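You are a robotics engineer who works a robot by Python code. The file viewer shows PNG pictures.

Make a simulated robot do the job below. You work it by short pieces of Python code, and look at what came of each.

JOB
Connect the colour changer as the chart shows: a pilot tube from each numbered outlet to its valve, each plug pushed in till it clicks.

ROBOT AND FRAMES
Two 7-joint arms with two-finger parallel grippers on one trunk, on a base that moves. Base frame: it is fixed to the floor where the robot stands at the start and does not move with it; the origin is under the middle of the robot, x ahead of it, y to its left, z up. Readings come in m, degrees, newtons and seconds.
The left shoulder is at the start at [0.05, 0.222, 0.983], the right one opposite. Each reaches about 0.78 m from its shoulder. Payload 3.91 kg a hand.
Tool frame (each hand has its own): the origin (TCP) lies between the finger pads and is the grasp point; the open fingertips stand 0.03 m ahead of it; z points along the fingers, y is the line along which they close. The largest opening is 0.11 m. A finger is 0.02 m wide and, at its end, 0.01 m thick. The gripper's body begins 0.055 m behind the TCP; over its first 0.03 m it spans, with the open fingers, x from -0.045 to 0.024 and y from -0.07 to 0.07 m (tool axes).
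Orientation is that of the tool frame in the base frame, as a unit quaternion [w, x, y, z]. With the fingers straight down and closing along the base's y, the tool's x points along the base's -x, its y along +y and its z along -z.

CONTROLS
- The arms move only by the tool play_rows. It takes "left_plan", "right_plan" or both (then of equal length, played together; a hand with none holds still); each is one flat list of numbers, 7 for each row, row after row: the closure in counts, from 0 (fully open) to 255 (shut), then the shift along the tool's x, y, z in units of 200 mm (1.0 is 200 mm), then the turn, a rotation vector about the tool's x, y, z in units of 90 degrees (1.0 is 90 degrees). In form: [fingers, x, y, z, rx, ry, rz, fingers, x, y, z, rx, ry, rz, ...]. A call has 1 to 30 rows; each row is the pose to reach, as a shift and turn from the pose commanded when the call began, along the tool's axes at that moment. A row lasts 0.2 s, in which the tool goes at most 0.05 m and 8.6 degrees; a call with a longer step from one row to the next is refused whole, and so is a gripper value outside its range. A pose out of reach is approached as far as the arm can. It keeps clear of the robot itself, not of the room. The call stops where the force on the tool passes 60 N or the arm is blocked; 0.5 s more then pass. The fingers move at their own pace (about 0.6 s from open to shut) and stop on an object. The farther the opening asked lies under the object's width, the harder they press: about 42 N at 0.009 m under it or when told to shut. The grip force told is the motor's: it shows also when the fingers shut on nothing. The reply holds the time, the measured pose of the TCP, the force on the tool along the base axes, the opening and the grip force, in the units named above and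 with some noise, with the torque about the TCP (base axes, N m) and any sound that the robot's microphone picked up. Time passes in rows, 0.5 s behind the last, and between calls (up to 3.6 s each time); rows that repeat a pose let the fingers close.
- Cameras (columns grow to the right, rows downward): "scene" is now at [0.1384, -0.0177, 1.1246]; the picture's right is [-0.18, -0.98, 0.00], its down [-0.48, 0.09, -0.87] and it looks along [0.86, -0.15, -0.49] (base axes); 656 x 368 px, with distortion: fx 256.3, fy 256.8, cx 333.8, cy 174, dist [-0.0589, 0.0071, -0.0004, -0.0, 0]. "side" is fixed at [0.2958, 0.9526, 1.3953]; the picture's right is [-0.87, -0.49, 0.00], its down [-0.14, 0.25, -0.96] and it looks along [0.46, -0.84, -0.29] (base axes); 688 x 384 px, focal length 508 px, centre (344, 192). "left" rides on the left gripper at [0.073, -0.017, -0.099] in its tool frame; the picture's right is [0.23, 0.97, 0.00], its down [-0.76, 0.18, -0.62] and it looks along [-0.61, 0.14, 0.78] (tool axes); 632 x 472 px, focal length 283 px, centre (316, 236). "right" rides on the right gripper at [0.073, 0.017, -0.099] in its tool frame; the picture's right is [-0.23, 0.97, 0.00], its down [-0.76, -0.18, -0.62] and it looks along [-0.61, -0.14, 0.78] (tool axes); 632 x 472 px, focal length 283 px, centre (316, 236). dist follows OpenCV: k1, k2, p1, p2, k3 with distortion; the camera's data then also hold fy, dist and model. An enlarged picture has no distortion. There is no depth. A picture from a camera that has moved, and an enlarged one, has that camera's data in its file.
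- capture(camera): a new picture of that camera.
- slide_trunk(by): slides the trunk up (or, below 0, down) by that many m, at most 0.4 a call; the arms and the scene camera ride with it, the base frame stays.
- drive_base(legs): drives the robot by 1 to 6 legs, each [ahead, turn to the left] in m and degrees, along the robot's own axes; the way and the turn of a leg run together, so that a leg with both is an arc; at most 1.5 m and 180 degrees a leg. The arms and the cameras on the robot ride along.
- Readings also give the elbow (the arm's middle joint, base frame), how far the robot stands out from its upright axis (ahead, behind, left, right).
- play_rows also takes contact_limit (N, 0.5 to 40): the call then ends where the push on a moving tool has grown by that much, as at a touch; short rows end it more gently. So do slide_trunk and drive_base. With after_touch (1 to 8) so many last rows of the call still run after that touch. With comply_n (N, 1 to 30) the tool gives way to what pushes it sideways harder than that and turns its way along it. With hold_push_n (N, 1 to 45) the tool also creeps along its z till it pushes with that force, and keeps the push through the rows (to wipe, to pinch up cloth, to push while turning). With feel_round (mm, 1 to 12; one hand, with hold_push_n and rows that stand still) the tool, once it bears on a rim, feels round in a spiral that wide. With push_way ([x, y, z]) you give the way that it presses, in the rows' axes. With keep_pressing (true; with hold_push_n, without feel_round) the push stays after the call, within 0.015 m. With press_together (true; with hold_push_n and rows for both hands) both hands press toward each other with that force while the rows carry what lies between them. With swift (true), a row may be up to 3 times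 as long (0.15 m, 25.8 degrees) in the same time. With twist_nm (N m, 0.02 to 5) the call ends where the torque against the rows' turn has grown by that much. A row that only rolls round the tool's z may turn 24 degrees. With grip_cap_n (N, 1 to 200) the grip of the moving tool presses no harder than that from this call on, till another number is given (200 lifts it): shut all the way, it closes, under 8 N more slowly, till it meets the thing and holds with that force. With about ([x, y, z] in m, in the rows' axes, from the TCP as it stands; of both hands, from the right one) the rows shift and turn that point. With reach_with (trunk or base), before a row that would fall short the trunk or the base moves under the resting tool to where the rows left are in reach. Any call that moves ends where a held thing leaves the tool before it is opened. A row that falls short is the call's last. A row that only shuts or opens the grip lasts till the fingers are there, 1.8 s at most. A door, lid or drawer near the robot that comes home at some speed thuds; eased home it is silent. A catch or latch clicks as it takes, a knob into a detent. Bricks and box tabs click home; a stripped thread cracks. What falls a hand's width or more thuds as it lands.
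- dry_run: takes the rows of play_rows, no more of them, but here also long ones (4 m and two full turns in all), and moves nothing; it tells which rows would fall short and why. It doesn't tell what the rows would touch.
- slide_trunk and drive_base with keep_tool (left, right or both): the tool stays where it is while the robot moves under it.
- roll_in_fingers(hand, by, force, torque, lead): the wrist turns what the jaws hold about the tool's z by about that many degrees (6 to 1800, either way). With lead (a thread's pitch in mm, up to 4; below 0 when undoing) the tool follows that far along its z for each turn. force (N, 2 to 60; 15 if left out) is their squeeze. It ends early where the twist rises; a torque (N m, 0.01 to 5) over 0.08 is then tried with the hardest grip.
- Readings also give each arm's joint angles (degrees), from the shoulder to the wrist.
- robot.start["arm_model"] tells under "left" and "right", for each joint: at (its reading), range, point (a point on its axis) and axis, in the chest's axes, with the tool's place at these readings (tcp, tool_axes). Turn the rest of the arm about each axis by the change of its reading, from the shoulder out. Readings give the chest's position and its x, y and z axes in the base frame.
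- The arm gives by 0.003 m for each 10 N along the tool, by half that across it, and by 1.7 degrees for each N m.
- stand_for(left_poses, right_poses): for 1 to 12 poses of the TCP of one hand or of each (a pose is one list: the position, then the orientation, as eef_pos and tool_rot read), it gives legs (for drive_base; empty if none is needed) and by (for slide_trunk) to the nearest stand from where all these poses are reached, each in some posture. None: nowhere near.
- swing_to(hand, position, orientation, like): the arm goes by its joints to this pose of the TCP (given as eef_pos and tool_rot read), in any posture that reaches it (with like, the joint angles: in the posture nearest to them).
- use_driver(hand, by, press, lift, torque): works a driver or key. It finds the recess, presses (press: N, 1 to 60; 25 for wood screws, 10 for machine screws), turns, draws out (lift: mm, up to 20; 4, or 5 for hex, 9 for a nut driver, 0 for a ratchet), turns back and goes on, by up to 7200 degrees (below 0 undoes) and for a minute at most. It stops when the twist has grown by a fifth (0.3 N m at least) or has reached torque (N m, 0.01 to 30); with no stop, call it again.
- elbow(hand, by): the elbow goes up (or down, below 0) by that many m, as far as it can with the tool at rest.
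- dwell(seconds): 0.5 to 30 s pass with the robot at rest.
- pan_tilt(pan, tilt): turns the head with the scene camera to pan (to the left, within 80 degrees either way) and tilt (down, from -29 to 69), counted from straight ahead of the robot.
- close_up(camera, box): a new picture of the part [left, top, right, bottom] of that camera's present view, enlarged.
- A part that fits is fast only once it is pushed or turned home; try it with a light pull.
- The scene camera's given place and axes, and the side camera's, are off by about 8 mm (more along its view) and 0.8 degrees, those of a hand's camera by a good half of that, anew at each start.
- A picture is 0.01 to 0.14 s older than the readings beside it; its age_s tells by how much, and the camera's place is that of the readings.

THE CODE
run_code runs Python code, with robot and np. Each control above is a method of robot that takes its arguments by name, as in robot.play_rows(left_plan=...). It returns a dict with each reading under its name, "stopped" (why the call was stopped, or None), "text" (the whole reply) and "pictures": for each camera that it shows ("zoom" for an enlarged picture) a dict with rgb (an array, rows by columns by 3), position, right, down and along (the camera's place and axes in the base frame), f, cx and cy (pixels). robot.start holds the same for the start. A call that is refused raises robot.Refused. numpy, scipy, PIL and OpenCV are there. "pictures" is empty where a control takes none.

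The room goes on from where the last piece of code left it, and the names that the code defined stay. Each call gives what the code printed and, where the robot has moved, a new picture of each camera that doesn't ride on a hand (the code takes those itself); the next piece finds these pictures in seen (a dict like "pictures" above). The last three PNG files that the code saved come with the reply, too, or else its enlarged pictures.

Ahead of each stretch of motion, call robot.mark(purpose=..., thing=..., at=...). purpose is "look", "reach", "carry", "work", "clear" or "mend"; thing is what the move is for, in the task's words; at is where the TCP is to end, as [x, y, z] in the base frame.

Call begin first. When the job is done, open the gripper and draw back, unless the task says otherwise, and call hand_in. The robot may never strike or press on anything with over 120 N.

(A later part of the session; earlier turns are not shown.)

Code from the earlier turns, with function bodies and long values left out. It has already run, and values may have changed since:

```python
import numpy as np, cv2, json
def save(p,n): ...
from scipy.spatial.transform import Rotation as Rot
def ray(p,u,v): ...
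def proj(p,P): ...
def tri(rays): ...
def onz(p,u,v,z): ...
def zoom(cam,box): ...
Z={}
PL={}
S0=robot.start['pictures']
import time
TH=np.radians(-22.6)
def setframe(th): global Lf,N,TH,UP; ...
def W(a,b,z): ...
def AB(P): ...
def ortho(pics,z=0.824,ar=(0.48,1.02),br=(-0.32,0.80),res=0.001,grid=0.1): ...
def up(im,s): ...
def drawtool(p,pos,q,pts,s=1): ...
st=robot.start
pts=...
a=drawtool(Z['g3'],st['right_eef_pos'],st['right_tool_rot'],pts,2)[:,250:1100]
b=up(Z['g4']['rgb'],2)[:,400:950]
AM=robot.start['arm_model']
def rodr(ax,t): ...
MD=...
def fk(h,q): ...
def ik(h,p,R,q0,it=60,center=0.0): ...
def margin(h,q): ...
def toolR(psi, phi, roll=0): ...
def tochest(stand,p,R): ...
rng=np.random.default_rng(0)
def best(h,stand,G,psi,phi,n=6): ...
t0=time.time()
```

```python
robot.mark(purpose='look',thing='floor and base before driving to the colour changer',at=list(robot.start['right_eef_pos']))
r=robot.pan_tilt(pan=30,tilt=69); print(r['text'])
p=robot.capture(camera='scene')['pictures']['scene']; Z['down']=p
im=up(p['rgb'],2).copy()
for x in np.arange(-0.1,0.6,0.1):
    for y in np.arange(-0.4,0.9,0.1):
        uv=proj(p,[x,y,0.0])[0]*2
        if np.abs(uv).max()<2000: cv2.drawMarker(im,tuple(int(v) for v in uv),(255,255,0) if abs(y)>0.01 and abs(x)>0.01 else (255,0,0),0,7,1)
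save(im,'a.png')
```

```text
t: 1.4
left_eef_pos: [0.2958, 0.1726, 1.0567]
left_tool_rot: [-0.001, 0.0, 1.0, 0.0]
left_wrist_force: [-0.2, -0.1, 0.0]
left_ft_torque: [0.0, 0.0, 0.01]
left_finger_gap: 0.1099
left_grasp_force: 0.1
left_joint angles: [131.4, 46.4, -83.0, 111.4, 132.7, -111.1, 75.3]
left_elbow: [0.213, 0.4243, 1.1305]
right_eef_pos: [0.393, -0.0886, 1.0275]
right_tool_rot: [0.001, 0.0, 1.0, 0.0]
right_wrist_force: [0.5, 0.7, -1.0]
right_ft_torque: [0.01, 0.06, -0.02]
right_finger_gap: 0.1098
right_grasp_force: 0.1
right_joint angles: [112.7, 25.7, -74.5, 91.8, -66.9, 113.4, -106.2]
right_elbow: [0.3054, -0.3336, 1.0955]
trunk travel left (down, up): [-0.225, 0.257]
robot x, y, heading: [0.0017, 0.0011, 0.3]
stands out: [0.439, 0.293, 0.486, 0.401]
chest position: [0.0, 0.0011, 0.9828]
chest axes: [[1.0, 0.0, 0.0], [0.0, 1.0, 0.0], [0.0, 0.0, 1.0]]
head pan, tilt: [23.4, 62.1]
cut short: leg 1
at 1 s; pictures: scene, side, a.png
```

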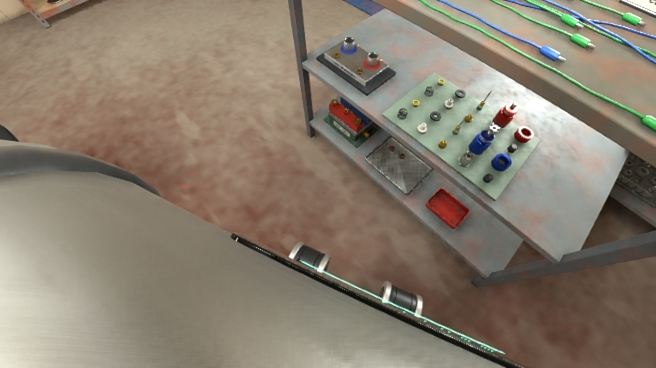

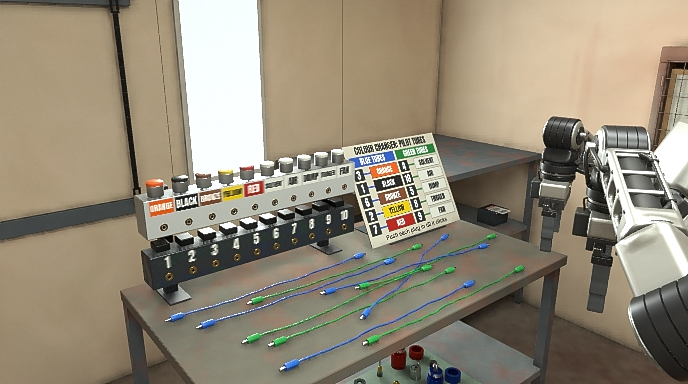

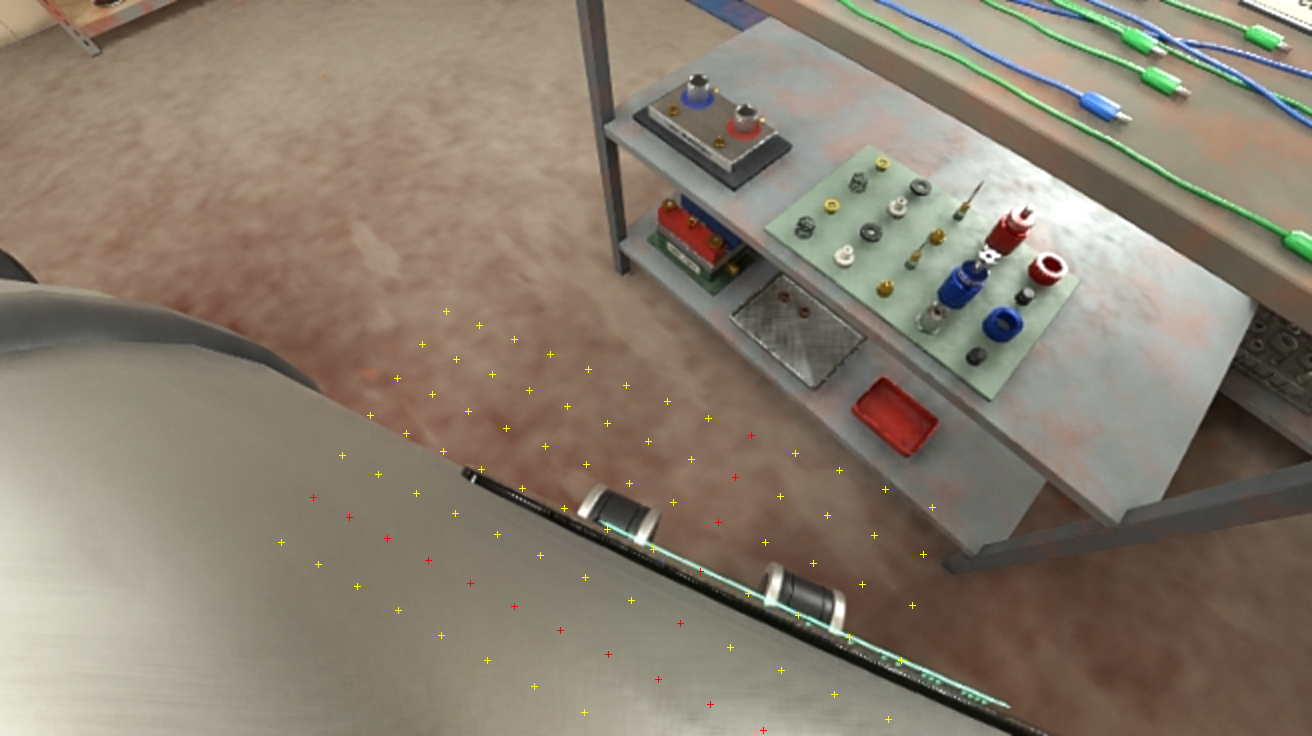

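```python
p=Z['down']
print('robot front',tri([ray(p,597/2,487/2),ray(Z['l1'],326,10)]))
S=S0['scene']
print('leg foot L',AB(tri([ray(p,620/2,273/2),ray(S,193,343)])[0]),AB(onz(p,620/2,273/2,0)),AB(onz(p,950/2,570/2,0)))
print('shelf corner',AB(tri([ray(p,606/2,128/2),ray(S,158,273)])[0]), AB(tri([ray(p,1117/2,522/2),ray(S,476,342)])[0]))
poses=[((0.91,0.669,0.896),0),((0.91,0.185,0.896),0),((0.91,0.669,1.011),0),((0.91,0.185,1.011),0),((0.878,0.68,0.828),58),((0.81,0.64,0.828),90),((0.835,0.51,0.828),90),((0.555,0.41,0.828),90),((0.74,0.28,0.828),85),((0.77,0.355,0.828),82),((0.63,0.355,0.828),112),((0.585,0.58,0.828),90),((0.88,0.18,0.828),-58),((0.83,0.0,0.828),-90),((0.7,-0.1,0.828),-90),((0.6,0.1,0.828),-110),((0.75,0.2,0.828),-110)]
def bestb(h,stand,G,psi,phi,n=3):
    R=toolR(psi,phi); p=W(*G)-0.025*R[:,2]; p,R=tochest(stand,p,R); res=[]
    for k in range(n):
        q0=np.array([75,35,-80,70,-95,60,-psi*(1 if h=='right' else -1)*0.9+10])+rng.normal(size=7)*[10,10,15,10,15,10,15]*(k>0)
        q,ok=ik(h,p,R,np.clip(q0,MD[h]['rg'][:,0],MD[h]['rg'][:,1]),center=0.5)
        if ok and q[5]>0: res.append((margin(h,q),q))
    res.sort(key=lambda r:-r[0]); return res
for stand in [(0.24,0.62,0,1.15),(0.24,0.58,0,1.12),(0.26,0.55,0,1.12),(0.24,0.55,10,1.12),(0.24,0.58,0,1.2),(0.24,0.62,-10,1.15)]:
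    print(stand,[ (round(r[0][0]) if r else None) for r in [bestb('right',stand,G,psi,45) for G,psi in poses]])
```

```text
robot front (array([0.2061, 0.1694, 0.4081]), [np.float64(0.0018751423367228967), np.float64(0.0018751423367228443)])
leg foot L [ 0.5529  0.7332 -0.0108] [0.5437 0.7159 0.    ] [ 0.5371 -0.2703  0.    ]
shelf corner [0.5328 0.6878 0.4717] [ 0.5204 -0.2323  0.4827]
(0.24, 0.62, 0, 1.15) [16, 59, 19, 61, 29, 35, 31, 28, 37, 49, 36, 27, 33, None, 39, 15, 18]
(0.24, 0.58, 0, 1.12) [8, 52, 9, 58, 23, 31, 39, 21, 43, 49, 38, 26, 34, None, 34, 10, 14]
(0.26, 0.55, 0, 1.12) [4, 45, 5, 54, 22, 31, 45, 16, 50, 53, 44, 23, 32, 36, 31, 7, 12]
(0.24, 0.55, 10, 1.12) [20, 45, 21, 55, 37, 46, 52, 13, 53, 58, 44, 19, 30, 37, 31, 7, 12]
(0.24, 0.58, 0, 1.2) [1, 50, 9, 56, 11, 22, None, 31, 45, 53, 42, 35, 33, None, 36, 17, 20]
(0.24, 0.62, -10, 1.15) [None, 42, None, 48, None, None, None, 35, 32, 41, 32, 36, 23, None, None, 17, 21]
at 1 s; pictures: none, as the robot has not moved
```

```python
from scipy.optimize import fsolve
def simlegs(x,y,h,legs):
    for d,t in legs:
        t=np.radians(t)
        if abs(t)<1e-6: x+=d*np.cos(h); y+=d*np.sin(h)
        else: x+=d/t*(np.sin(h+t)-np.sin(h)); y+=-d/t*(np.cos(h+t)-np.cos(h))
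        h+=t
    return x,y,h
tgt=W(0.245,0.585,0); hT=np.degrees(TH)+4
def mk(v): return [[0.07,v[0]],[v[1],0],[0.30,hT-0.3-v[0]]]
v=fsolve(lambda v:np.array(simlegs(0.0017,0.0011,np.radians(0.3),mk(v))[:2])-tgt[:2],[60,0.35])
legs=[[float(a),float(b)] for a,b in mk(v)]; print(legs)
robot.mark(purpose='reach',thing='stand in front of the colour changer',at=[float(x) for x in tgt+rodr(UP,np.radians(hT))@[0.393,-0.0886,1.19]])
r=robot.pan_tilt(pan=-15,tilt=38)
r=robot.slide_trunk(by=0.165); print(r['stopped'],r['chest position'],r['chest axes'])
r=robot.drive_base(legs=legs); print(r['text'])
print(AB(r['chest position']))
```

```text
[[0.07, 64.57985974998911], [0.3328264804383098, 0.0], [0.3, -83.47985974998912]]
None [-0.0009, 0.0009, 1.1484] [[1.0, 0.0, 0.0], [0.0, 1.0, 0.0], [0.0, 0.0, 1.0]]
t: 14.1
left_eef_pos: [0.7781, 0.5075, 1.2204]
left_tool_rot: [-0.001, 0.163, 0.987, 0.0]
left_wrist_force: [0.0, 0.0, -0.6]
left_ft_torque: [0.01, 0.01, 0.01]
left_finger_gap: 0.1099
left_grasp_force: 0.1
left_joint angles: [131.3, 46.4, -83.0, 111.4, 132.6, -111.2, 75.3]
left_elbow: [0.781, 0.7691, 1.2947]
right_eef_pos: [0.788, 0.2298, 1.1921]
right_tool_rot: [0.0, 0.164, 0.986, 0.0]
right_wrist_force: [-0.6, -0.3, 1.0]
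right_ft_torque: [0.03, 0.0, -0.01]
right_finger_gap: 0.1098
right_grasp_force: 0.1
right_joint angles: [112.4, 25.8, -74.2, 91.8, -67.1, 113.6, -106.2]
right_elbow: [0.6217, 0.0268, 1.2587]
trunk travel left (down, up): [-0.39, 0.092]
robot x, y, heading: [0.4395, 0.4408, -18.8]
stands out: [0.439, 0.293, 0.486, 0.401]
chest position: [0.444, 0.4404, 1.1487]
chest axes: [[0.9464, -0.323, 0.0], [0.323, 0.9464, -0.0002], [0.0001, 0.0001, 1.0]]
head pan, tilt: [-14.9, 38.0]
cut short: leg 3
[0.2407 0.5772 1.1487]
at 14 s; pictures: scene, side
```

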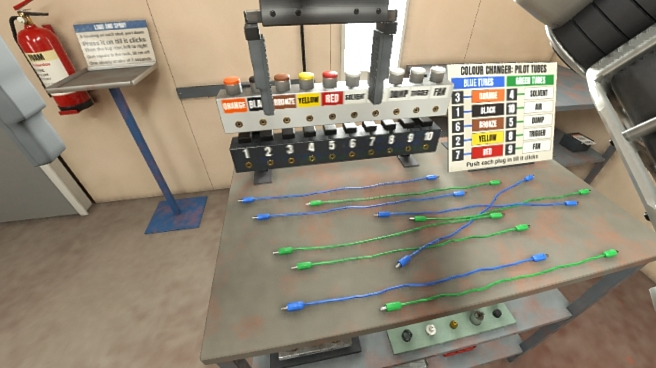

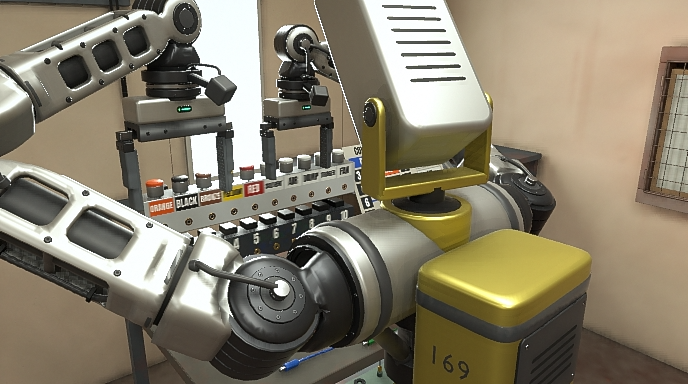

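```python
ST=r
def cap(c): return robot.capture(camera=c)['pictures'][c]
Z['t1']=zoom('scene',[226,108,336,170]); Z['t2']=zoom('scene',[326,104,446,172])
Z['t3']=zoom('scene',[228,170,428,320]); Z['t4']=zoom('scene',[420,165,630,290])
Z['tr']=cap('right'); Z['tl']=cap('left'); Z['ts']=cap('scene')
save(np.vstack([Z['t1']['rgb'],Z['t2']['rgb']]),'a.png'); save(np.hstack([Z['tr']['rgb'],Z['tl']['rgb']]),'b.png')
save(ortho([Z['ts'],Z['t3'],Z['t4']],z=0.827),'c.png')
print(Z['t1']['position'],Z['t1']['f'])
```

```text
[0.5597 0.375  1.2745] 1508.2
at 14 s; pictures: a.png, b.png, c.png
```

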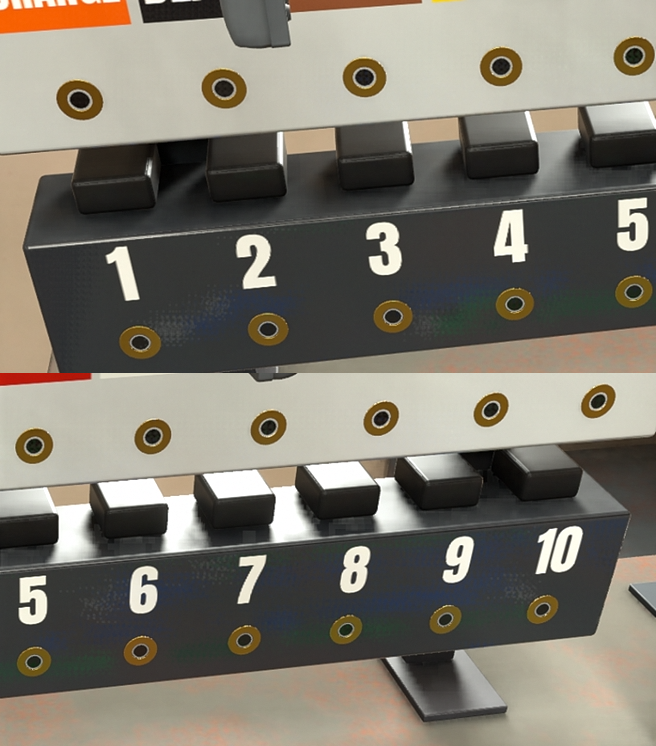

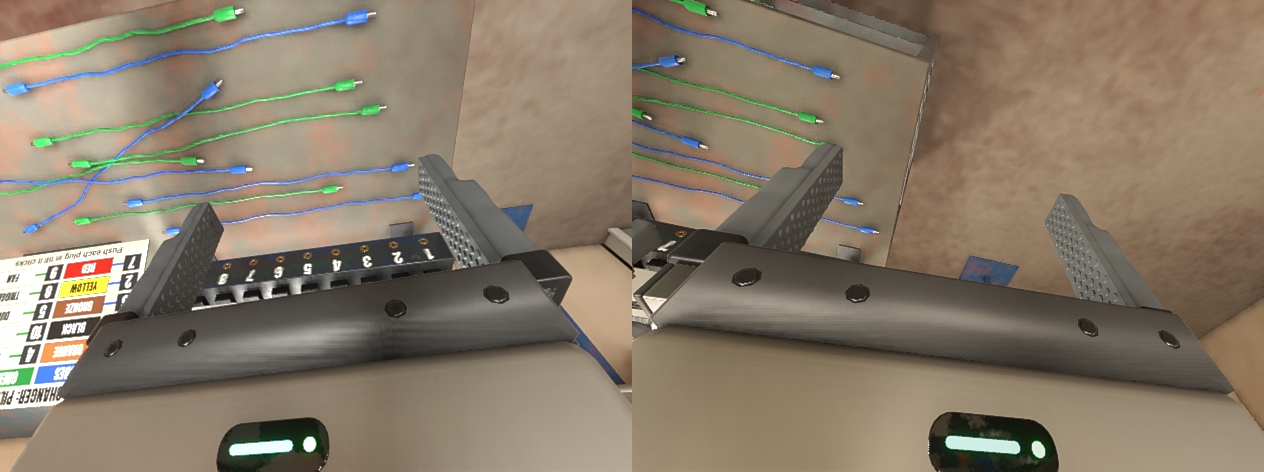

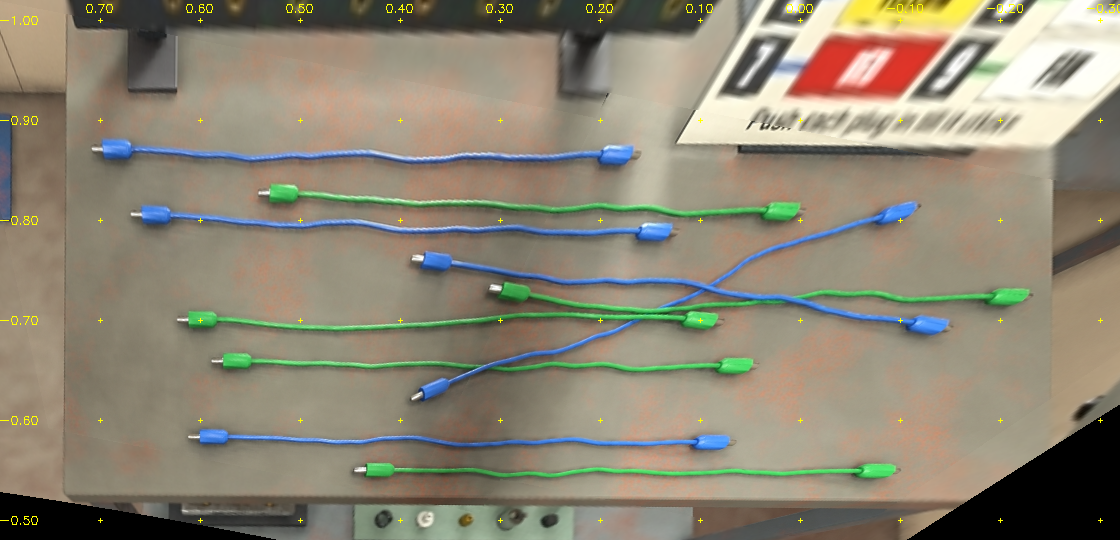

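```python
from scipy.optimize import least_squares
from scipy import ndimage as ndi
CAL={c:np.zeros(6) for c in ['scene','side','left','right']}
def tag(p,c): p['cam']=c; return p
_zoom=zoom
def zoom(cam,box): return tag(robot.close_up(camera=cam,box=[int(round(b)) for b in box])['pictures']['zoom'],cam)
def cap(c): return tag(robot.capture(camera=c)['pictures'][c],c)
for k in Z:
    c={'s':'scene','d':'side'}.get(k[0]) if k not in('down',) else 'scene'
    if k in('t1','t2','t3','t4','ts','g3','g4'): c='scene'
    if k in('r1','tr'): c='right'
    if k in('l1','tl'): c='left'
    if k in('g','g2'): c='side'
    tag(Z[k],c)
for c in S0: tag(S0[c],c)
def cor(p,cal=None):
    d=(cal or CAL)[p['cam']]; R=np.stack([p['right'],p['down'],p['along']],1)
    U,_,V=np.linalg.svd(R); R=U@V
    R2=R@Rot.from_rotvec(d[3:]).as_matrix(); q=dict(p); q['position']=p['position']+R@d[:3]; q['right'],q['down'],q['along']=R2.T
    return q
MAN=np.array([0.927,0.428,0.896,0.0,0.054,0.115])  # a,b (centre), z lower, yaw, pitch, row gap
def port(row,i,m=None):
    m=MAN if m is None else m
    n=np.array([np.cos(TH+m[3]),np.sin(TH+m[3]),0]); l=np.cross(UP,n)
    return W(m[0],m[1],m[2])+l*(5.5-i)*m[4]+UP*(m[5] if row=='U' else 0)
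def sample(p,P):
    uv=proj(p,P.reshape(-1,3)).reshape(P.shape[:-1]+(2,)).astype(np.float32)
    return cv2.remap(p['rgb'],uv[...,0]-0.5,uv[...,1]-0.5,cv2.INTER_LINEAR)
def findport(p,row,i,half=0.024,res=0.0002,dbg=False):
    q=cor(p); C=port(row,i); uv=proj(q,C)[0]; h,w=p['rgb'].shape[:2]
    if not(8<uv[0]<w-8 and 8<uv[1]<h-8) or (C-q['position'])@q['along']<0.03: return None
    g=np.arange(-half,half+1e-9,res); Y,X=np.meshgrid(g,g,indexing='ij')
    P=C-X[...,None]*Lf-Y[...,None]*UP
    im=sample(q,P).astype(np.float32)
    br=(im[...,0]-im[...,2])/(im.sum(2)/3+25)
    br=np.clip(br,-0.0,0.7)
    k=np.arange(-50,51)*res; rr=np.hypot(*np.meshgrid(k,k))
    ring=((rr>0.0045)&(rr<0.0078)).astype(np.float32); t=ring/ring.sum(); o=((rr<0.0035)|((rr>0.0085)&(rr<0.01))).astype(np.float32); t-=o/o.sum()
    s=cv2.filter2D(br,-1,t); y,x=np.unravel_index(s.argmax(),s.shape)
    if s.max()<0.25 or min(x,y)<45 or max(x,y)>len(g)-45: return None
    # centroid of the filled ring
    m=(br>0.5*np.median(br[y-50:y+51,x-50:x+51][ring>0]) if min(x,y)>=50 and max(x,y)<len(g)-51 else br>0.3)&(np.hypot(X-g[x],Y-g[y])<0.0105)
    cs,_=cv2.findContours(m.astype(np.uint8),cv2.RETR_EXTERNAL,cv2.CHAIN_APPROX_NONE); c=max(cs,key=cv2.contourArea)
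    c=cv2.convexHull(c); M=cv2.moments(c); rad=np.sqrt(M['m00']/np.pi)*res; cx,cy=M['m10']/M['m00'],M['m01']/M['m00']
    if np.hypot(cx-x,cy-y)*res>0.0008: return None
    Pc=C-(g[0]+cx*res)*Lf-(g[0]+cy*res)*UP
    return proj(q,Pc)[0],rad,s.max()
OBS=[]
def addports(p,name,verbose=True):
    out=[]
    for row in 'LU':
        for i in range(1,11):
            f=findport(p,row,i)
            if f and 0.0068<f[1]<0.0092: OBS.append((p,(row,i),f[0],name)); out.append('%s%d:%.1f'%(row,i,f[1]*1e3))
    if verbose: print(name,out)
Z['tr1']=zoom('right',[215,215,335,290]); Z['tr2']=zoom('right',[325,205,445,280])
for k in ['s1','s2','d1','d2','t1','t2','tr1','tr2']: addports(Z[k],k)
Z['tr3']=zoom('right',[0,0,220,165]); Z['tr4']=zoom('right',[200,0,420,165]); Z['tr5']=zoom('right',[0,100,220,265]); Z['tr6']=zoom('right',[210,100,430,265])
Z['tl1']=zoom('left',[0,0,220,165]); Z['tl2']=zoom('left',[40,90,260,255])
save(np.hstack([Z['tr1']['rgb'],Z['tr4']['rgb']]),'a.png')
```

```text
s1 ['L1:9.1', 'L2:9.0', 'L3:9.1', 'L4:9.1', 'L5:9.0', 'L6:9.0', 'L8:8.9', 'U1:8.1', 'U2:8.1', 'U3:8.1', 'U4:8.1', 'U5:8.1', 'U6:8.1']
s2 ['L4:9.0', 'L5:8.9', 'L6:9.0', 'L8:8.8', 'L9:8.8', 'L10:8.8', 'U5:8.1', 'U6:8.1']
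d1 ['L1:8.7', 'L2:8.9', 'L3:8.9', 'L4:8.8', 'L5:8.4', 'L6:8.8', 'L7:8.7', 'U1:8.1', 'U2:8.1', 'U3:8.0', 'U4:8.1', 'U5:8.1', 'U6:8.0', 'U7:8.1']
d2 ['L5:8.5', 'L6:8.8', 'L7:8.6', 'L8:8.4', 'L9:8.5', 'L10:8.6', 'U4:8.1', 'U5:8.1', 'U6:8.1', 'U7:8.1', 'U8:8.1', 'U9:8.1', 'U10:8.1']
t1 ['L1:8.8', 'L2:8.7', 'L3:8.8', 'L4:8.8', 'L5:8.7', 'U1:8.3', 'U2:8.3', 'U3:8.3', 'U4:8.3', 'U5:8.3']
t2 ['L5:8.8', 'L6:9.0', 'L7:8.9', 'L8:8.8', 'L9:8.7', 'L10:8.9', 'U5:8.3', 'U6:8.3', 'U7:8.3', 'U8:8.3', 'U9:8.3', 'U10:8.4']
tr1 ['L5:9.0', 'L6:8.9', 'L7:9.0', 'L8:8.9']
tr2 ['L1:8.8', 'L2:8.9', 'L3:8.8', 'L4:8.9']
at 14 s; pictures: a.png
```

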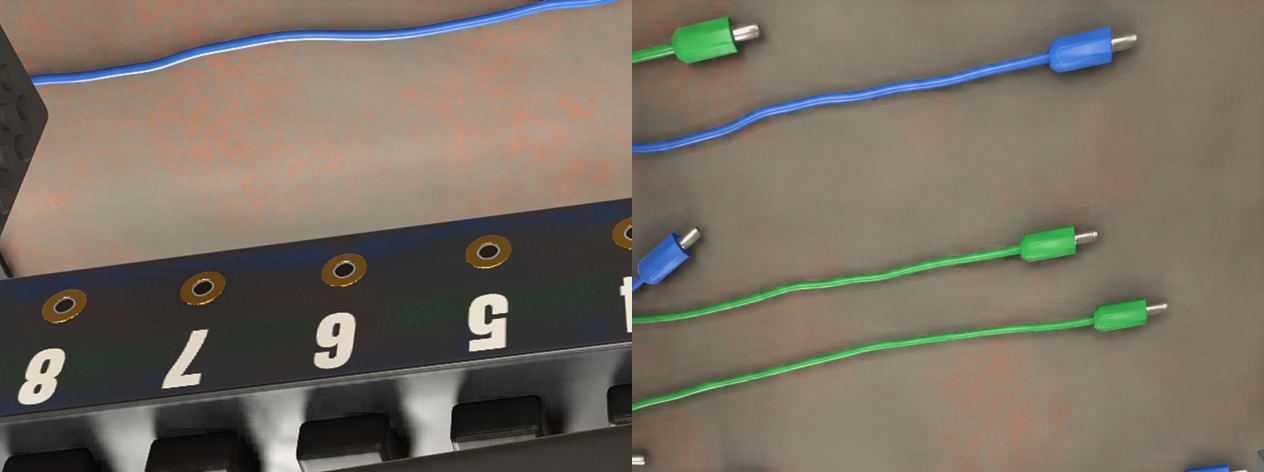

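```python
def colmask(im,col):
    im=im.astype(np.float32); R,G,B=im[...,0],im[...,1],im[...,2]
    if col=='B': return (B-R>28)&(B>1.22*R)&(B>G+8)
    return (G-R>20)&(G>1.18*R)&(G>B+18)
def viewpatch(q,C,half,res):
    d=C-q['position']; d/=np.linalg.norm(d); e1=q['right']-d*(q['right']@d); e1/=np.linalg.norm(e1); e2=np.cross(d,e1)
    g=np.arange(-half,half+1e-9,res); Y,X=np.meshgrid(g,g,indexing='ij')
    P=C+X[...,None]*e1+Y[...,None]*e2
    return sample(q,P),P,g,e1,e2
def findbody(p,C,col,half=0.04,res=0.00025,maxoff=0.02):
    q=cor(p); uv=proj(q,C)[0]; h,w=p['rgb'].shape[:2]
    if (C-q['position'])@q['along']<0.03: return None
    mg=0.024*p['f']/((C-q['position'])@q['along'])
    if not(mg<uv[0]<w-mg and mg*0.7<uv[1]<h-mg*0.7): return None
    im,P,g,e1,e2=viewpatch(q,C,half,res)
    m=ndi.binary_fill_holes(cv2.morphologyEx(colmask(im,col).astype(np.uint8),cv2.MORPH_CLOSE,np.ones((7,7),np.uint8))).astype(np.uint8)
    m=cv2.morphologyEx(m,cv2.MORPH_OPEN,cv2.getStructuringElement(cv2.MORPH_ELLIPSE,(33,33)))
    cs,_=cv2.findContours(m,cv2.RETR_EXTERNAL,cv2.CHAIN_APPROX_NONE); bestc=None
    for c in cs:
        M=cv2.moments(cv2.convexHull(c))
        if M['m00']<1: continue
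        x,y=g[0]+M['m10']/M['m00']*res,g[0]+M['m01']/M['m00']*res
        if np.hypot(x,y)<maxoff and (bestc is None or np.hypot(x,y)<bestc[0]): bestc=(np.hypot(x,y),x,y,M['m00']*res*res*1e6)
    if bestc is None: return None
    return proj(q,C+bestc[1]*e1+bestc[2]*e2)[0],bestc[3]
PTS={k:PL[k][0]*0.37+PL[k][1]*0.63 for k in PL}
PTS['G4L']=W(0.733,0.283,0.828); PTS['G1R']=W(0.818,0.01,0.828)
def addbodies(p,name,keys=None,lo=230,hi=470):
    out=[]
    for k in (keys or PTS):
        f=findbody(p,PTS[k],k[0])
        if f and lo<f[1]<hi: OBS.append((p,k,f[0],name)); out.append('%s:%d'%(k,f[1]))
    print(name,out)
for k in ['s3','s4','d3','d4','d5','t3','t4','tr3','tr4','tr5','tr6','tl1','tl2','r1']: addbodies(Z[k],k)
addbodies(S0['right'],'r0')
PRIOR={'scene':np.r_[.006,.006,.01,[np.radians(0.6)]*3],'side':np.r_[.006,.006,.01,[np.radians(0.6)]*3],'left':np.r_[.003,.003,.005,[np.radians(0.35)]*3],'right':np.r_[.003,.003,.005,[np.radians(0.35)]*3]}
EXTRA=[]
def solve(verbose=True):
    global MAN
    cams=list(CAL); keys=[k for k in PTS if sum(o[1]==k for o in OBS)>0]
    names=sorted(set((o[3]) for o in OBS)); 
    groups={}
    for o in OBS: groups.setdefault(id(o[0]),[]).append(o)
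    def unpack(x):
        cal={c:x[6*i:6*i+6] for i,c in enumerate(cams)}; m=x[24:30]; pts={k:x[30+3*i:33+3*i] for i,k in enumerate(keys)}
        return cal,m,pts
    def res(x,full=False):
        cal,m,pts=unpack(x); out=[];info=[]
        for gs in groups.values():
            q=cor(gs[0][0],cal); P=np.array([port(*o[1],m) if isinstance(o[1],tuple) else pts[o[1]] for o in gs])
            dist=(P-q['position'])@q['along']
            e=(proj(q,P)-np.array([o[2] for o in gs]))/q['f']*dist[:,None]
            sg=np.array([0.0002+0.0002*d if isinstance(o[1],tuple) else 0.0004+0.0005*d for o,d in zip(gs,dist)])
            out.append((e/sg[:,None]).ravel()); info+=[(o[3],o[1],ee) for o,ee in zip(gs,e)]
        if full: return info
        for c in cams: out.append(cal[c]/PRIOR[c])
        zs=np.array([pts[k][2] for k in keys]); out.append((zs-np.median(zs))/0.0006)
        for f in EXTRA: out.append(np.atleast_1d(f(cal,m,pts)))
        return np.concatenate(out)
    x0=np.concatenate([CAL[c] for c in cams]+[MAN]+[PTS[k] for k in keys])
    s=least_squares(res,x0,loss='soft_l1',f_scale=2,x_scale=0.001)
    cal,m,pts=unpack(s.x); CAL.update({c:v.copy() for c,v in cal.items()}); MAN=m.copy(); PTS.update({k:v.copy() for k,v in pts.items()})
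    sd=np.sqrt(np.diag(np.linalg.pinv(s.jac.T@s.jac)))
    if verbose:
        for i,c in enumerate(cams): print(c,CAL[c][:3]*1e3,np.degrees(CAL[c][3:]),'sd',np.round(sd[6*i:6*i+3]*1e3,1))
        print('MAN',MAN,np.degrees(MAN[3]),'sd',np.round(sd[24:30]*1e3,2)); print('plug z',np.median([pts[k][2] for k in keys]))
        info=res(s.x,True)
        for n in names:
            e=np.array([i[2] for i in info if i[0]==n])*1e3; print(n,len(e),np.round(e.mean(0),2),np.round(np.abs(e).max(),2),end=' | ')
        print()
solve()
```

```text
s3 ['B1L:347', 'B2L:344', 'G1L:354', 'G2L:344', 'G3L:343', 'B5L:311', 'B3L:431', 'B4L:365', 'G5L:333']
s4 ['B1R:367', 'B2R:338', 'G2R:392', 'G3R:363', 'B5R:347', 'G5R:364', 'B4R:350', 'B3R:383', 'G4R:388']
d3 ['B1L:330', 'B2L:327', 'G1L:314', 'G2L:329', 'G3L:330', 'B5L:320', 'B3L:324']
d4 ['B4L:251', 'G5L:297', 'B1R:340', 'B2R:350', 'G3R:339', 'B5R:324', 'G5R:313', 'B4R:285', 'B3R:355', 'G4R:335', 'G4L:315', 'G1R:355']
d5 ['B3L:322', 'B4L:248', 'B1R:337', 'B2R:340', 'G4L:312']
t3 ['B1L:394', 'B2L:391', 'G1L:359', 'G2L:399', 'G3L:393', 'B5L:385', 'B3L:359', 'B4L:316', 'G5L:346', 'G4L:349']
t4 ['B1R:357', 'B2R:353', 'G3R:349', 'B5R:343', 'G5R:317', 'B4R:309', 'B3R:338', 'G4R:328', 'G1R:354']
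tr3 ['G3R:324', 'B5R:319']
tr4 ['G2L:386', 'G3L:374', 'B5L:363', 'G5L:333']
tr5 ['B1R:331', 'B2R:361', 'G2R:347', 'G3R:325', 'B4R:293', 'G4L:318', 'G1R:328']
tr6 ['B2L:394', 'G1L:367', 'G2L:383', 'B3L:345']
tl1 ['G3L:347', 'B5L:341', 'B3L:301', 'B4L:257']
tl2 ['B1L:360', 'B2L:359', 'G3L:344', 'B3L:296']
r1 ['B5R:332']
r0 ['G3L:272', 'G3R:370', 'B5R:360', 'G5R:393', 'G4R:413']
scene [ 9.0344 -2.7433 -4.2367] [-0.1221 -0.3308 -0.5546] sd [2.1 2.3 1.9]
side [-5.0605  2.8865  0.868 ] [-0.0289  0.3553 -0.048 ] sd [3.  2.7 2.5]
left [-0.1592  2.0684 -0.8196] [-0.1226 -0.5707  0.0905] sd [2.1 2.4 2.6]
right [ 1.5861  0.915  -4.6836] [-0.2278  0.0089  0.2893] sd [1.9 1.9 2.1]
MAN [0.9242 0.4253 0.895  0.0024 0.054  0.1149] 0.1397739711881077 sd [1.11 1.46 2.48 1.4  0.07 0.18]
plug z 0.8276299203436756
d1 14 [-0.01  0.03] 0.26 | d2 13 [0.06 0.01] 0.2 | d3 7 [-0.19 -0.18] 0.49 | d4 12 [-0.14 -0.06] 0.42 | d5 5 [-0.05 -0.13] 0.31 | r0 5 [-0.55  0.22] 1.41 | r1 1 [0.01 0.12] 0.12 | s1 13 [-0.08  0.02] 0.22 | s2 8 [-0.01  0.08] 0.17 | s3 9 [ 0.16 -0.05] 1.24 | s4 9 [-0.03 -0.05] 0.52 | t1 10 [ 0.1  -0.01] 0.2 | t2 12 [-0.01 -0.04] 0.2 | t3 10 [-0.16 -0.04] 0.35 | t4 9 [0.12 0.07] 0.49 | tl1 4 [0.01 0.05] 0.24 | tl2 4 [-0.02 -0.03] 0.21 | tr1 4 [0.09 0.14] 0.23 | tr2 4 [0.03 0.03] 0.17 | tr3 2 [ 0.26 -0.25] 0.37 | tr4 4 [-0.16 -0.35] 0.73 | tr5 7 [ 0.13 -0.15] 0.61 | tr6 4 [-0.04 -0.29] 0.31 |
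at 14 s; pictures: none, as the robot has not moved
```

```python
def TR(st,h): return np.array(st[h+'_eef_pos']),Rot.from_quat(np.roll(st[h+'_tool_rot'],-1)).as_matrix()
def drawpts(p,Ps,col=(255,0,0),im=None,line=False):
    im=p['rgb'].copy() if im is None else im
    uv=proj(cor(p),np.array(Ps))
    if line:
        for a,b in zip(uv[:-1],uv[1:]): cv2.line(im,tuple(int(x*16) for x in a-0.5),tuple(int(x*16) for x in b-0.5),col,1,cv2.LINE_AA,4)
    else:
        for a in uv: cv2.drawMarker(im,tuple(int(x) for x in a),col,0,9,1)
    return im
Z['f1']=zoom('right',[150,180,256,260]); Z['f2']=zoom('right',[390,135,496,215])
pp,R=TR(ST,'right'); g=ST['right_finger_gap']/2
ims=[]
for k,s in (('f1',-1),('f2',1)):
    pts=[(0.01,s*g,-0.01),(0.01,s*g,0.03),(-0.01,s*g,0.03),(-0.01,s*g,-0.01),(0.01,s*g,-0.01),(0.01,s*g,0.03),(0.01,s*(g+0.01),0.03),(0.01,s*(g+0.01),0.01)]
    ims.append(drawpts(Z[k],[pp+R@np.array(t) for t in pts],line=True))
save(np.hstack(ims),'a.png')
for k in PTS: print(k,AB(PTS[k]))
```

```text
B1L [0.8682 0.679  0.8274]
B2L [0.803  0.6392 0.8275]
G1L [0.8259 0.5112 0.8276]
G2L [0.6985 0.5917 0.8275]
G3L [0.6567 0.5566 0.8281]
B5L [0.5804 0.5792 0.8277]
B3L [0.7593 0.3561 0.828 ]
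B4L [0.6317 0.3564 0.8278]
G5L [0.5487 0.4114 0.8278]
B1R [0.8687 0.1765 0.8277]
B2R [0.7921 0.1371 0.8276]
G2R [0.7039 0.0906 0.8278]
G3R [0.6582 0.0544 0.8277]
B5R [0.5806 0.0768 0.8278]
G5R [ 0.5538 -0.0906  0.8275]
B4R [ 0.8146 -0.1086  0.8272]
B3R [ 0.7023 -0.1418  0.8275]
G4R [ 0.7315 -0.222   0.8275]
G4L [0.7298 0.2766 0.8275]
G1R [0.8146 0.0096 0.8277]
at 14 s; pictures: a.png
```

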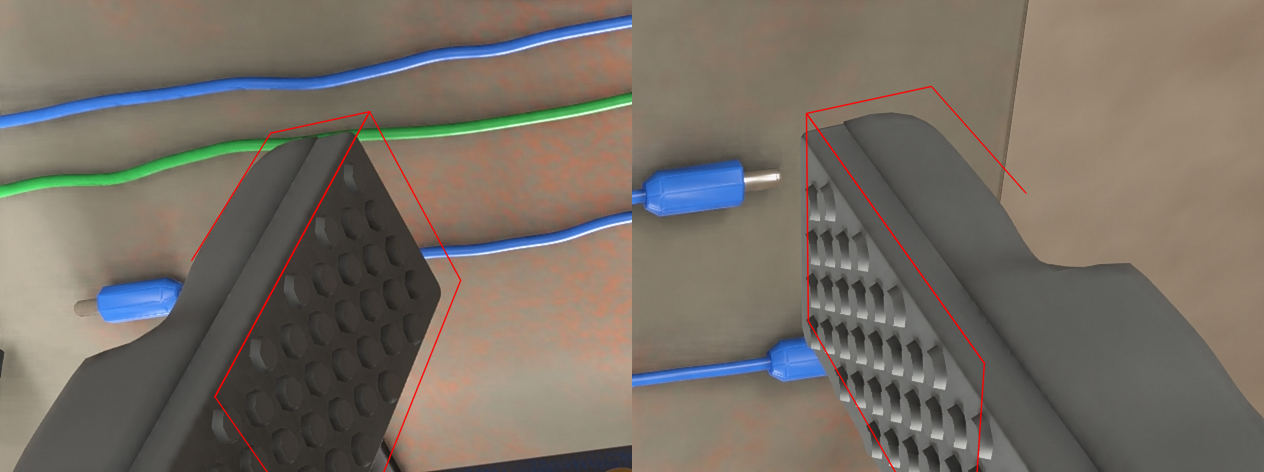

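```python
from scipy.interpolate import PchipInterpolator, CubicSpline
from scipy.spatial.transform import RotationSpline, Slerp
GT=np.array([-0.0058,0,0.0243])   # grip point on the plug's axis, tool frame
PHI=45
def gpose(G,psi,phi=PHI,roll=0):
    R=toolR(psi,phi,roll); return (np.asarray(G)-R@GT,R)
def cnt(gap): return float(np.clip(255*(1-gap/0.11),0,255))
GRIP={'left':0.,'right':0.}
def path(p0,R0,wps,vmax=0.04,wmax=7.5,ease=True,nmin=2):
    Ps=np.array([p0]+[w[0] for w in wps]); Rs=Rot.from_matrix(np.array([R0]+[w[1] for w in wps]))
    d=np.maximum(np.linalg.norm(np.diff(Ps,axis=0),axis=1)/vmax,np.degrees((Rs[:-1].inv()*Rs[1:]).magnitude())/wmax)+1e-3
    s=np.r_[0,np.cumsum(d)]
    f=PchipInterpolator(s,AB(Ps)) if len(s)>2 else (lambda t:AB(Ps[0])+np.outer(t/s[-1],AB(Ps[1]-Ps[0]))); sl=Slerp(s,Rs)
    n=max(nmin,int(np.ceil(s[-1]+(1.5 if ease else 0))))
    while True:
        u=np.arange(1,n+1)/n
        if ease and n>3:
            v=np.ones(n); v[0]=0.55; v[-1]=0.35; v[-2]=0.75; u=np.cumsum(v)/v.sum()
        t=np.clip(u*s[-1],0,s[-1]); P=f(t)@np.array([N,Lf,UP]); RR=sl(t)
        dp=np.linalg.norm(np.diff(np.vstack([p0,P]),axis=0),axis=1).max()
        Ra=Rot.concatenate([Rs[0],RR]); dr=np.degrees((Ra[:-1].inv()*Ra[1:]).magnitude()).max()
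        if dp<min(0.049,vmax*1.2) and dr<8.4: break
        n+=1
    return P,RR.as_matrix(),t,s
def mkrows(p0,R0,P,RR,g):
    rows=[]
    for i,(p,R) in enumerate(zip(P,RR)):
        rows+=[float(g[i] if np.ndim(g) else g)]+[float(x) for x in R0.T@(p-p0)/0.2]+[float(x) for x in np.degrees(Rot.from_matrix(R0.T@R).as_rotvec())/90]
    return rows
def brief(r,h):
    p,R=TR(r,h); G=p+R@GT; hd=(R[:,0]*np.sin(np.radians(PHI))+R[:,2]*np.cos(np.radians(PHI)))
    print('t%.0f G'%r['t'],AB(G),'psi %.1f pitch %.1f'%(np.degrees(np.arctan2(hd@Lf,hd@N)),np.degrees(np.arcsin(hd[2]))),'F',np.round(AB(np.array(r[h+'_wrist_force'])),1),'gap',r[h+'_finger_gap'],'gf',r[h+'_grasp_force'],'q',r[h+'_joint angles'],'stop:',r['stopped'])
    known=('t:','left_','right_','trunk','robot x','stands','chest','head')
    for l in r['text'].split('\n'):
        if not l.startswith(known): print('   >',l)
def play(h,rows,**kw):
    global ST
    r=robot.play_rows(**{h+'_plan':rows},**kw); ST=r; GRIP[h]=rows[-7]; brief(r,h); return r
def move(h,wps,grip=None,dry=False,vmax=0.04,wmax=7.5,hold=0,nmin=2,**kw):
    p0,R0=TR(ST,h); P,RR,t,s=path(p0,R0,wps,vmax,wmax,nmin=nmin)
    g=np.full(len(P),GRIP[h] if grip is None or callable(grip) else grip,float)
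    if callable(grip): g=np.array([grip(tt,s) for tt in t])
    if hold: P=np.vstack([P]+[P[-1:]]*hold); RR=np.concatenate([RR]+[RR[-1:]]*hold); g=np.r_[g,[g[-1]]*hold]
    if dry:
        k=np.unique(np.linspace(0,len(P)-1,min(30,len(P))).round().astype(int))
        r=robot.dry_run(**{h+'_plan':mkrows(p0,R0,P[k],RR[k],g[k])}); print(len(P),'rows:',r['text']); return r
    i=0
    while i<len(P):
        j=len(P) if len(P)-i<=30 else i+min(30,(len(P)-i+1)//2)
        r=play(h,mkrows(p0,R0,P[i:j],RR[i:j],g[i:j]),**kw)
        if r['stopped']: return r
        p0,R0=P[j-1],RR[j-1]; i=j
    return r
def mark(purpose,thing,p): robot.mark(purpose=purpose,thing=thing,at=[round(float(x),4) for x in p])
ZT=0.8276
hov=gpose(W(0.826,0.507,ZT+0.055),87)
mid=gpose(W(0.72,0.50,1.02),125,65)
move('right',[mid,hov],grip=cnt(0.03),dry=True)
```

```text
16 rows: every row is in reach
at 14 s; pictures: scene, side
```

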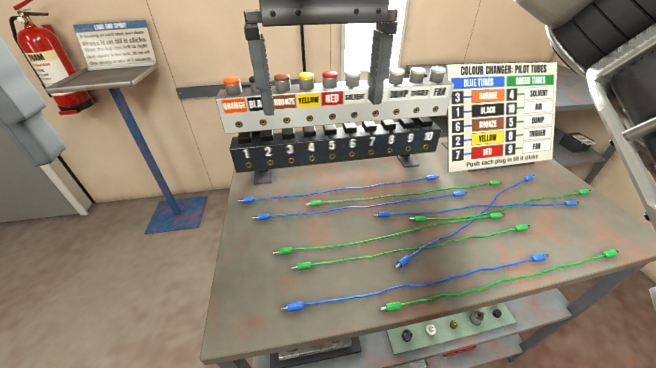

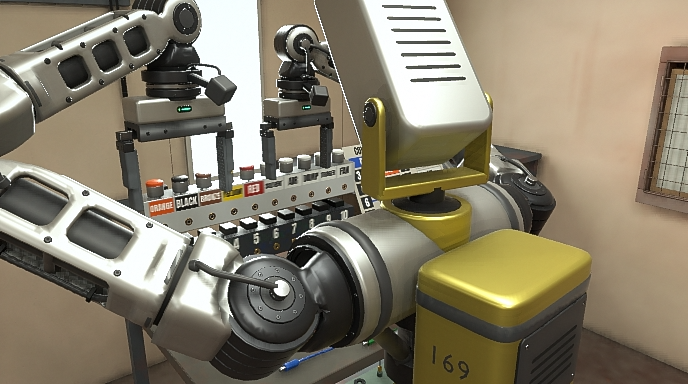

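```python
mark('reach','plug of the green pilot tube for outlet 5',gpose(W(0.826,0.507,ZT),87)[0])
move('right',[mid,hov],grip=cnt(0.03))
Z['h1']=cap('right'); Z['h1z']=zoom('right',[230,60,440,217])
save(np.hstack([Z['h1']['rgb'],Z['h1z']['rgb']]),'a.png')
print(ST['text'])
```

```text
t18 G [0.826  0.5071 0.8821] psi 87.4 pitch 0.0 F [ 0.3  1.3 -0.3] gap 0.0299 gf 0.0 q [76.4, 33.3, -86.8, 60.6, -55.1, 59.7, -71.1] stop: None
   > right joints allow a turn about the tool's z of: [270.0, -100.0]
t: 17.7
left_eef_pos: [0.7781, 0.5073, 1.2205]
left_tool_rot: [-0.001, 0.163, 0.987, 0.0]
left_wrist_force: [0.0, 0.3, 0.0]
left_ft_torque: [0.01, 0.02, -0.04]
left_finger_gap: 0.1099
left_grasp_force: 0.1
left_joint angles: [131.3, 46.4, -82.9, 111.4, 132.6, -111.2, 75.3]
left_elbow: [0.781, 0.7691, 1.2947]
right_eef_pos: [0.952, 0.1388, 0.9034]
right_tool_rot: [-0.207, 0.781, 0.494, 0.322]
right_wrist_force: [0.8, 1.1, -0.3]
right_ft_torque: [0.01, 0.0, 0.0]
right_finger_gap: 0.0299
right_grasp_force: 0.0
right_joint angles: [76.4, 33.3, -86.8, 60.6, -55.1, 59.7, -71.1]
right_elbow: [0.6097, -0.0079, 1.09]
right joints allow a turn about the tool's z of: [270.0, -100.0]
trunk travel left (down, up): [-0.39, 0.092]
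robot x, y, heading: [0.4396, 0.4408, -18.9]
stands out: [0.631, 0.293, 0.486, 0.43]
chest position: [0.444, 0.4403, 1.1483]
chest axes: [[0.9463, -0.3233, 0.0], [0.3233, 0.9463, 0.0], [0.0, 0.0001, 1.0]]
head pan, tilt: [-14.9, 38.0]
at 18 s; pictures: scene, side, a.png
```

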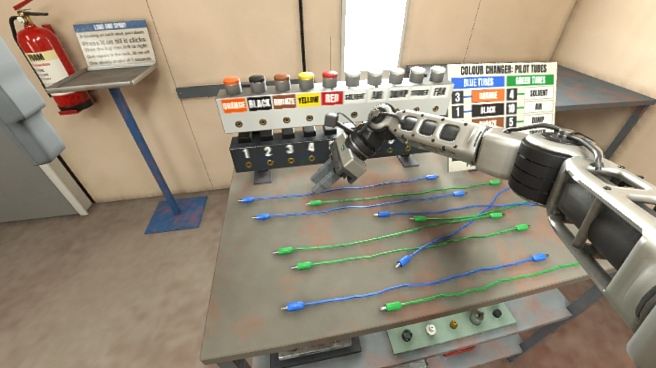

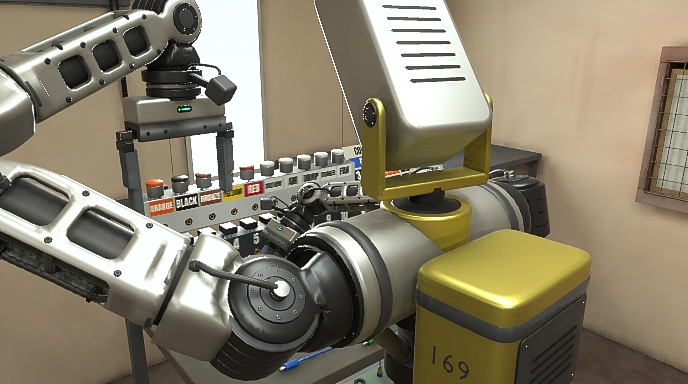

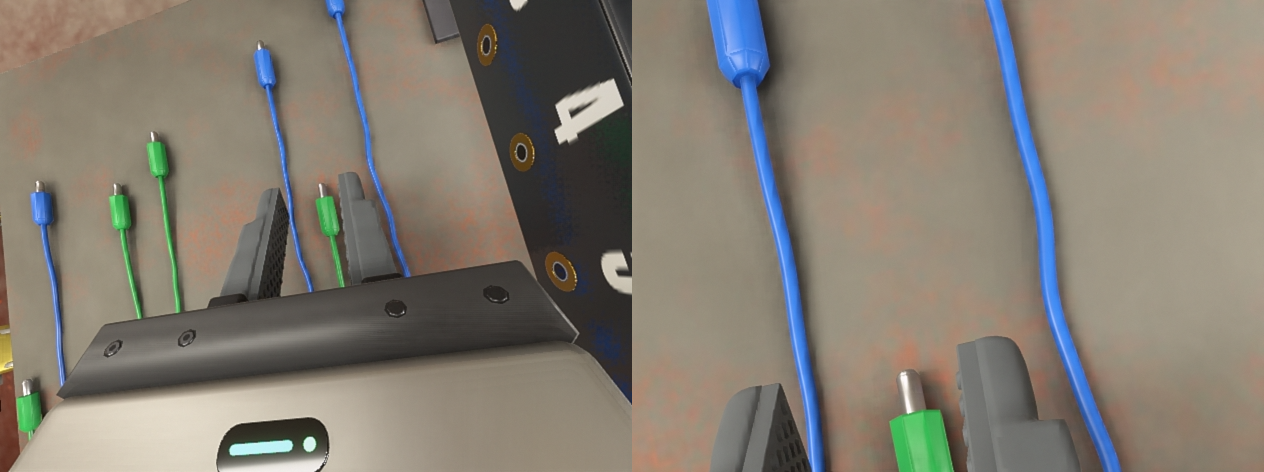

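```python
Z['h1a']=zoom('right',[420,10,632,170]); Z['h1b']=zoom('right',[440,160,632,310]); Z['h1c']=zoom('right',[10,110,220,260]); Z['h1d']=zoom('right',[200,20,340,125]); Z['h1e']=zoom('right',[270,165,376,245])
for k in ['h1a','h1b']: addports(Z[k],k)
for k in ['h1c','h1d','h1e']: addbodies(Z[k],k)
solve()
def topview(p,C,psi,half=0.035,res=0.0001,z=None):
    a=TH+np.radians(psi); h=np.array([np.cos(a),np.sin(a),0]); rt=np.cross(h,UP)
    g=np.arange(-half,half+1e-9,res); Y,X=np.meshgrid(g,g,indexing='ij')
    im=sample(cor(p),C+X[...,None]*rt-Y[...,None]*h).copy(); n=len(g)
    for t in np.arange(-0.03,0.031,0.005):
        k=int(round((t+half)/res)); L=6 if round(t*1000)%10==0 else 3
        cv2.line(im,(n//2-L,k),(n//2+L,k),(255,0,0),1); cv2.line(im,(k,n//2-L),(k,n//2+L),(255,0,0),1)
    return im
print(AB(PTS['G1L']))
save(np.hstack([topview(Z['h1e'],PTS['G1L'],87),topview(Z['h1d'],PTS['B2L'],88)]),'a.png')
```

```text
h1a ['L3:8.8', 'L4:8.8']
h1b ['L5:8.8']
h1c ['G2L:365', 'G3L:359', 'B5L:353']
h1d ['B2L:342']
h1e ['G1L:355']
scene [ 8.3596 -3.5858 -6.3619] [-0.1087 -0.3031 -0.5423] sd [1.1 1.2 1.8]
side [-5.9567  2.433  -1.7075] [ 0.0199  0.4045 -0.0157] sd [2.2 2.3 1.3]
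left [ 1.8297  3.5071 -2.2393] [-0.1206 -0.662   0.1461] sd [1.7 2.3 2.6]
right [ 1.6913  1.134  -7.3324] [-0.2806  0.0384  0.3001] sd [0.9 0.6 2. ]
MAN [0.9238 0.4257 0.8967 0.002  0.054  0.115 ] 0.11624914130388043 sd [0.59 0.66 2.01 0.99 0.04 0.12]
plug z 0.8290228119280008
d1 14 [0.02 0.02] 0.27 | d2 13 [0.06 0.02] 0.21 | d3 7 [-0.45 -0.05] 0.68 | d4 12 [-0.14 -0.13] 0.63 | d5 5 [-0.03 -0.12] 0.29 | h1a 2 [-0.01 -0.05] 0.12 | h1b 1 [ 0.33 -0.17] 0.33 | h1c 3 [-0.86  0.59] 1.38 | h1d 1 [-0.41  0.4 ] 0.41 | h1e 1 [-0.38  0.38] 0.38 | r0 5 [-0.82 -0.15] 2.85 | r1 1 [ 0.02 -0.12] 0.12 | s1 13 [-0.1   0.02] 0.2 | s2 8 [-0.01  0.07] 0.16 | s3 9 [0.33 0.09] 1.32 | s4 9 [ 0.08 -0.07] 0.65 | t1 10 [ 0.09 -0.03] 0.21 | t2 12 [ 0.02 -0.04] 0.19 | t3 10 [-0.32 -0.09] 0.66 | t4 9 [0.06 0.05] 0.49 | tl1 4 [0.   0.05] 0.21 | tl2 4 [ 0.01 -0.03] 0.37 | tr1 4 [0.13 0.04] 0.17 | tr2 4 [-0.07 -0.02] 0.35 | tr3 2 [ 0.36 -0.21] 0.49 | tr4 4 [0.18 0.11] 0.34 | tr5 7 [ 0.2  -0.18] 0.7 | tr6 4 [0.18 0.06] 0.44 | 
[0.8262 0.512  0.8288]
at 18 s; pictures: a.png
```

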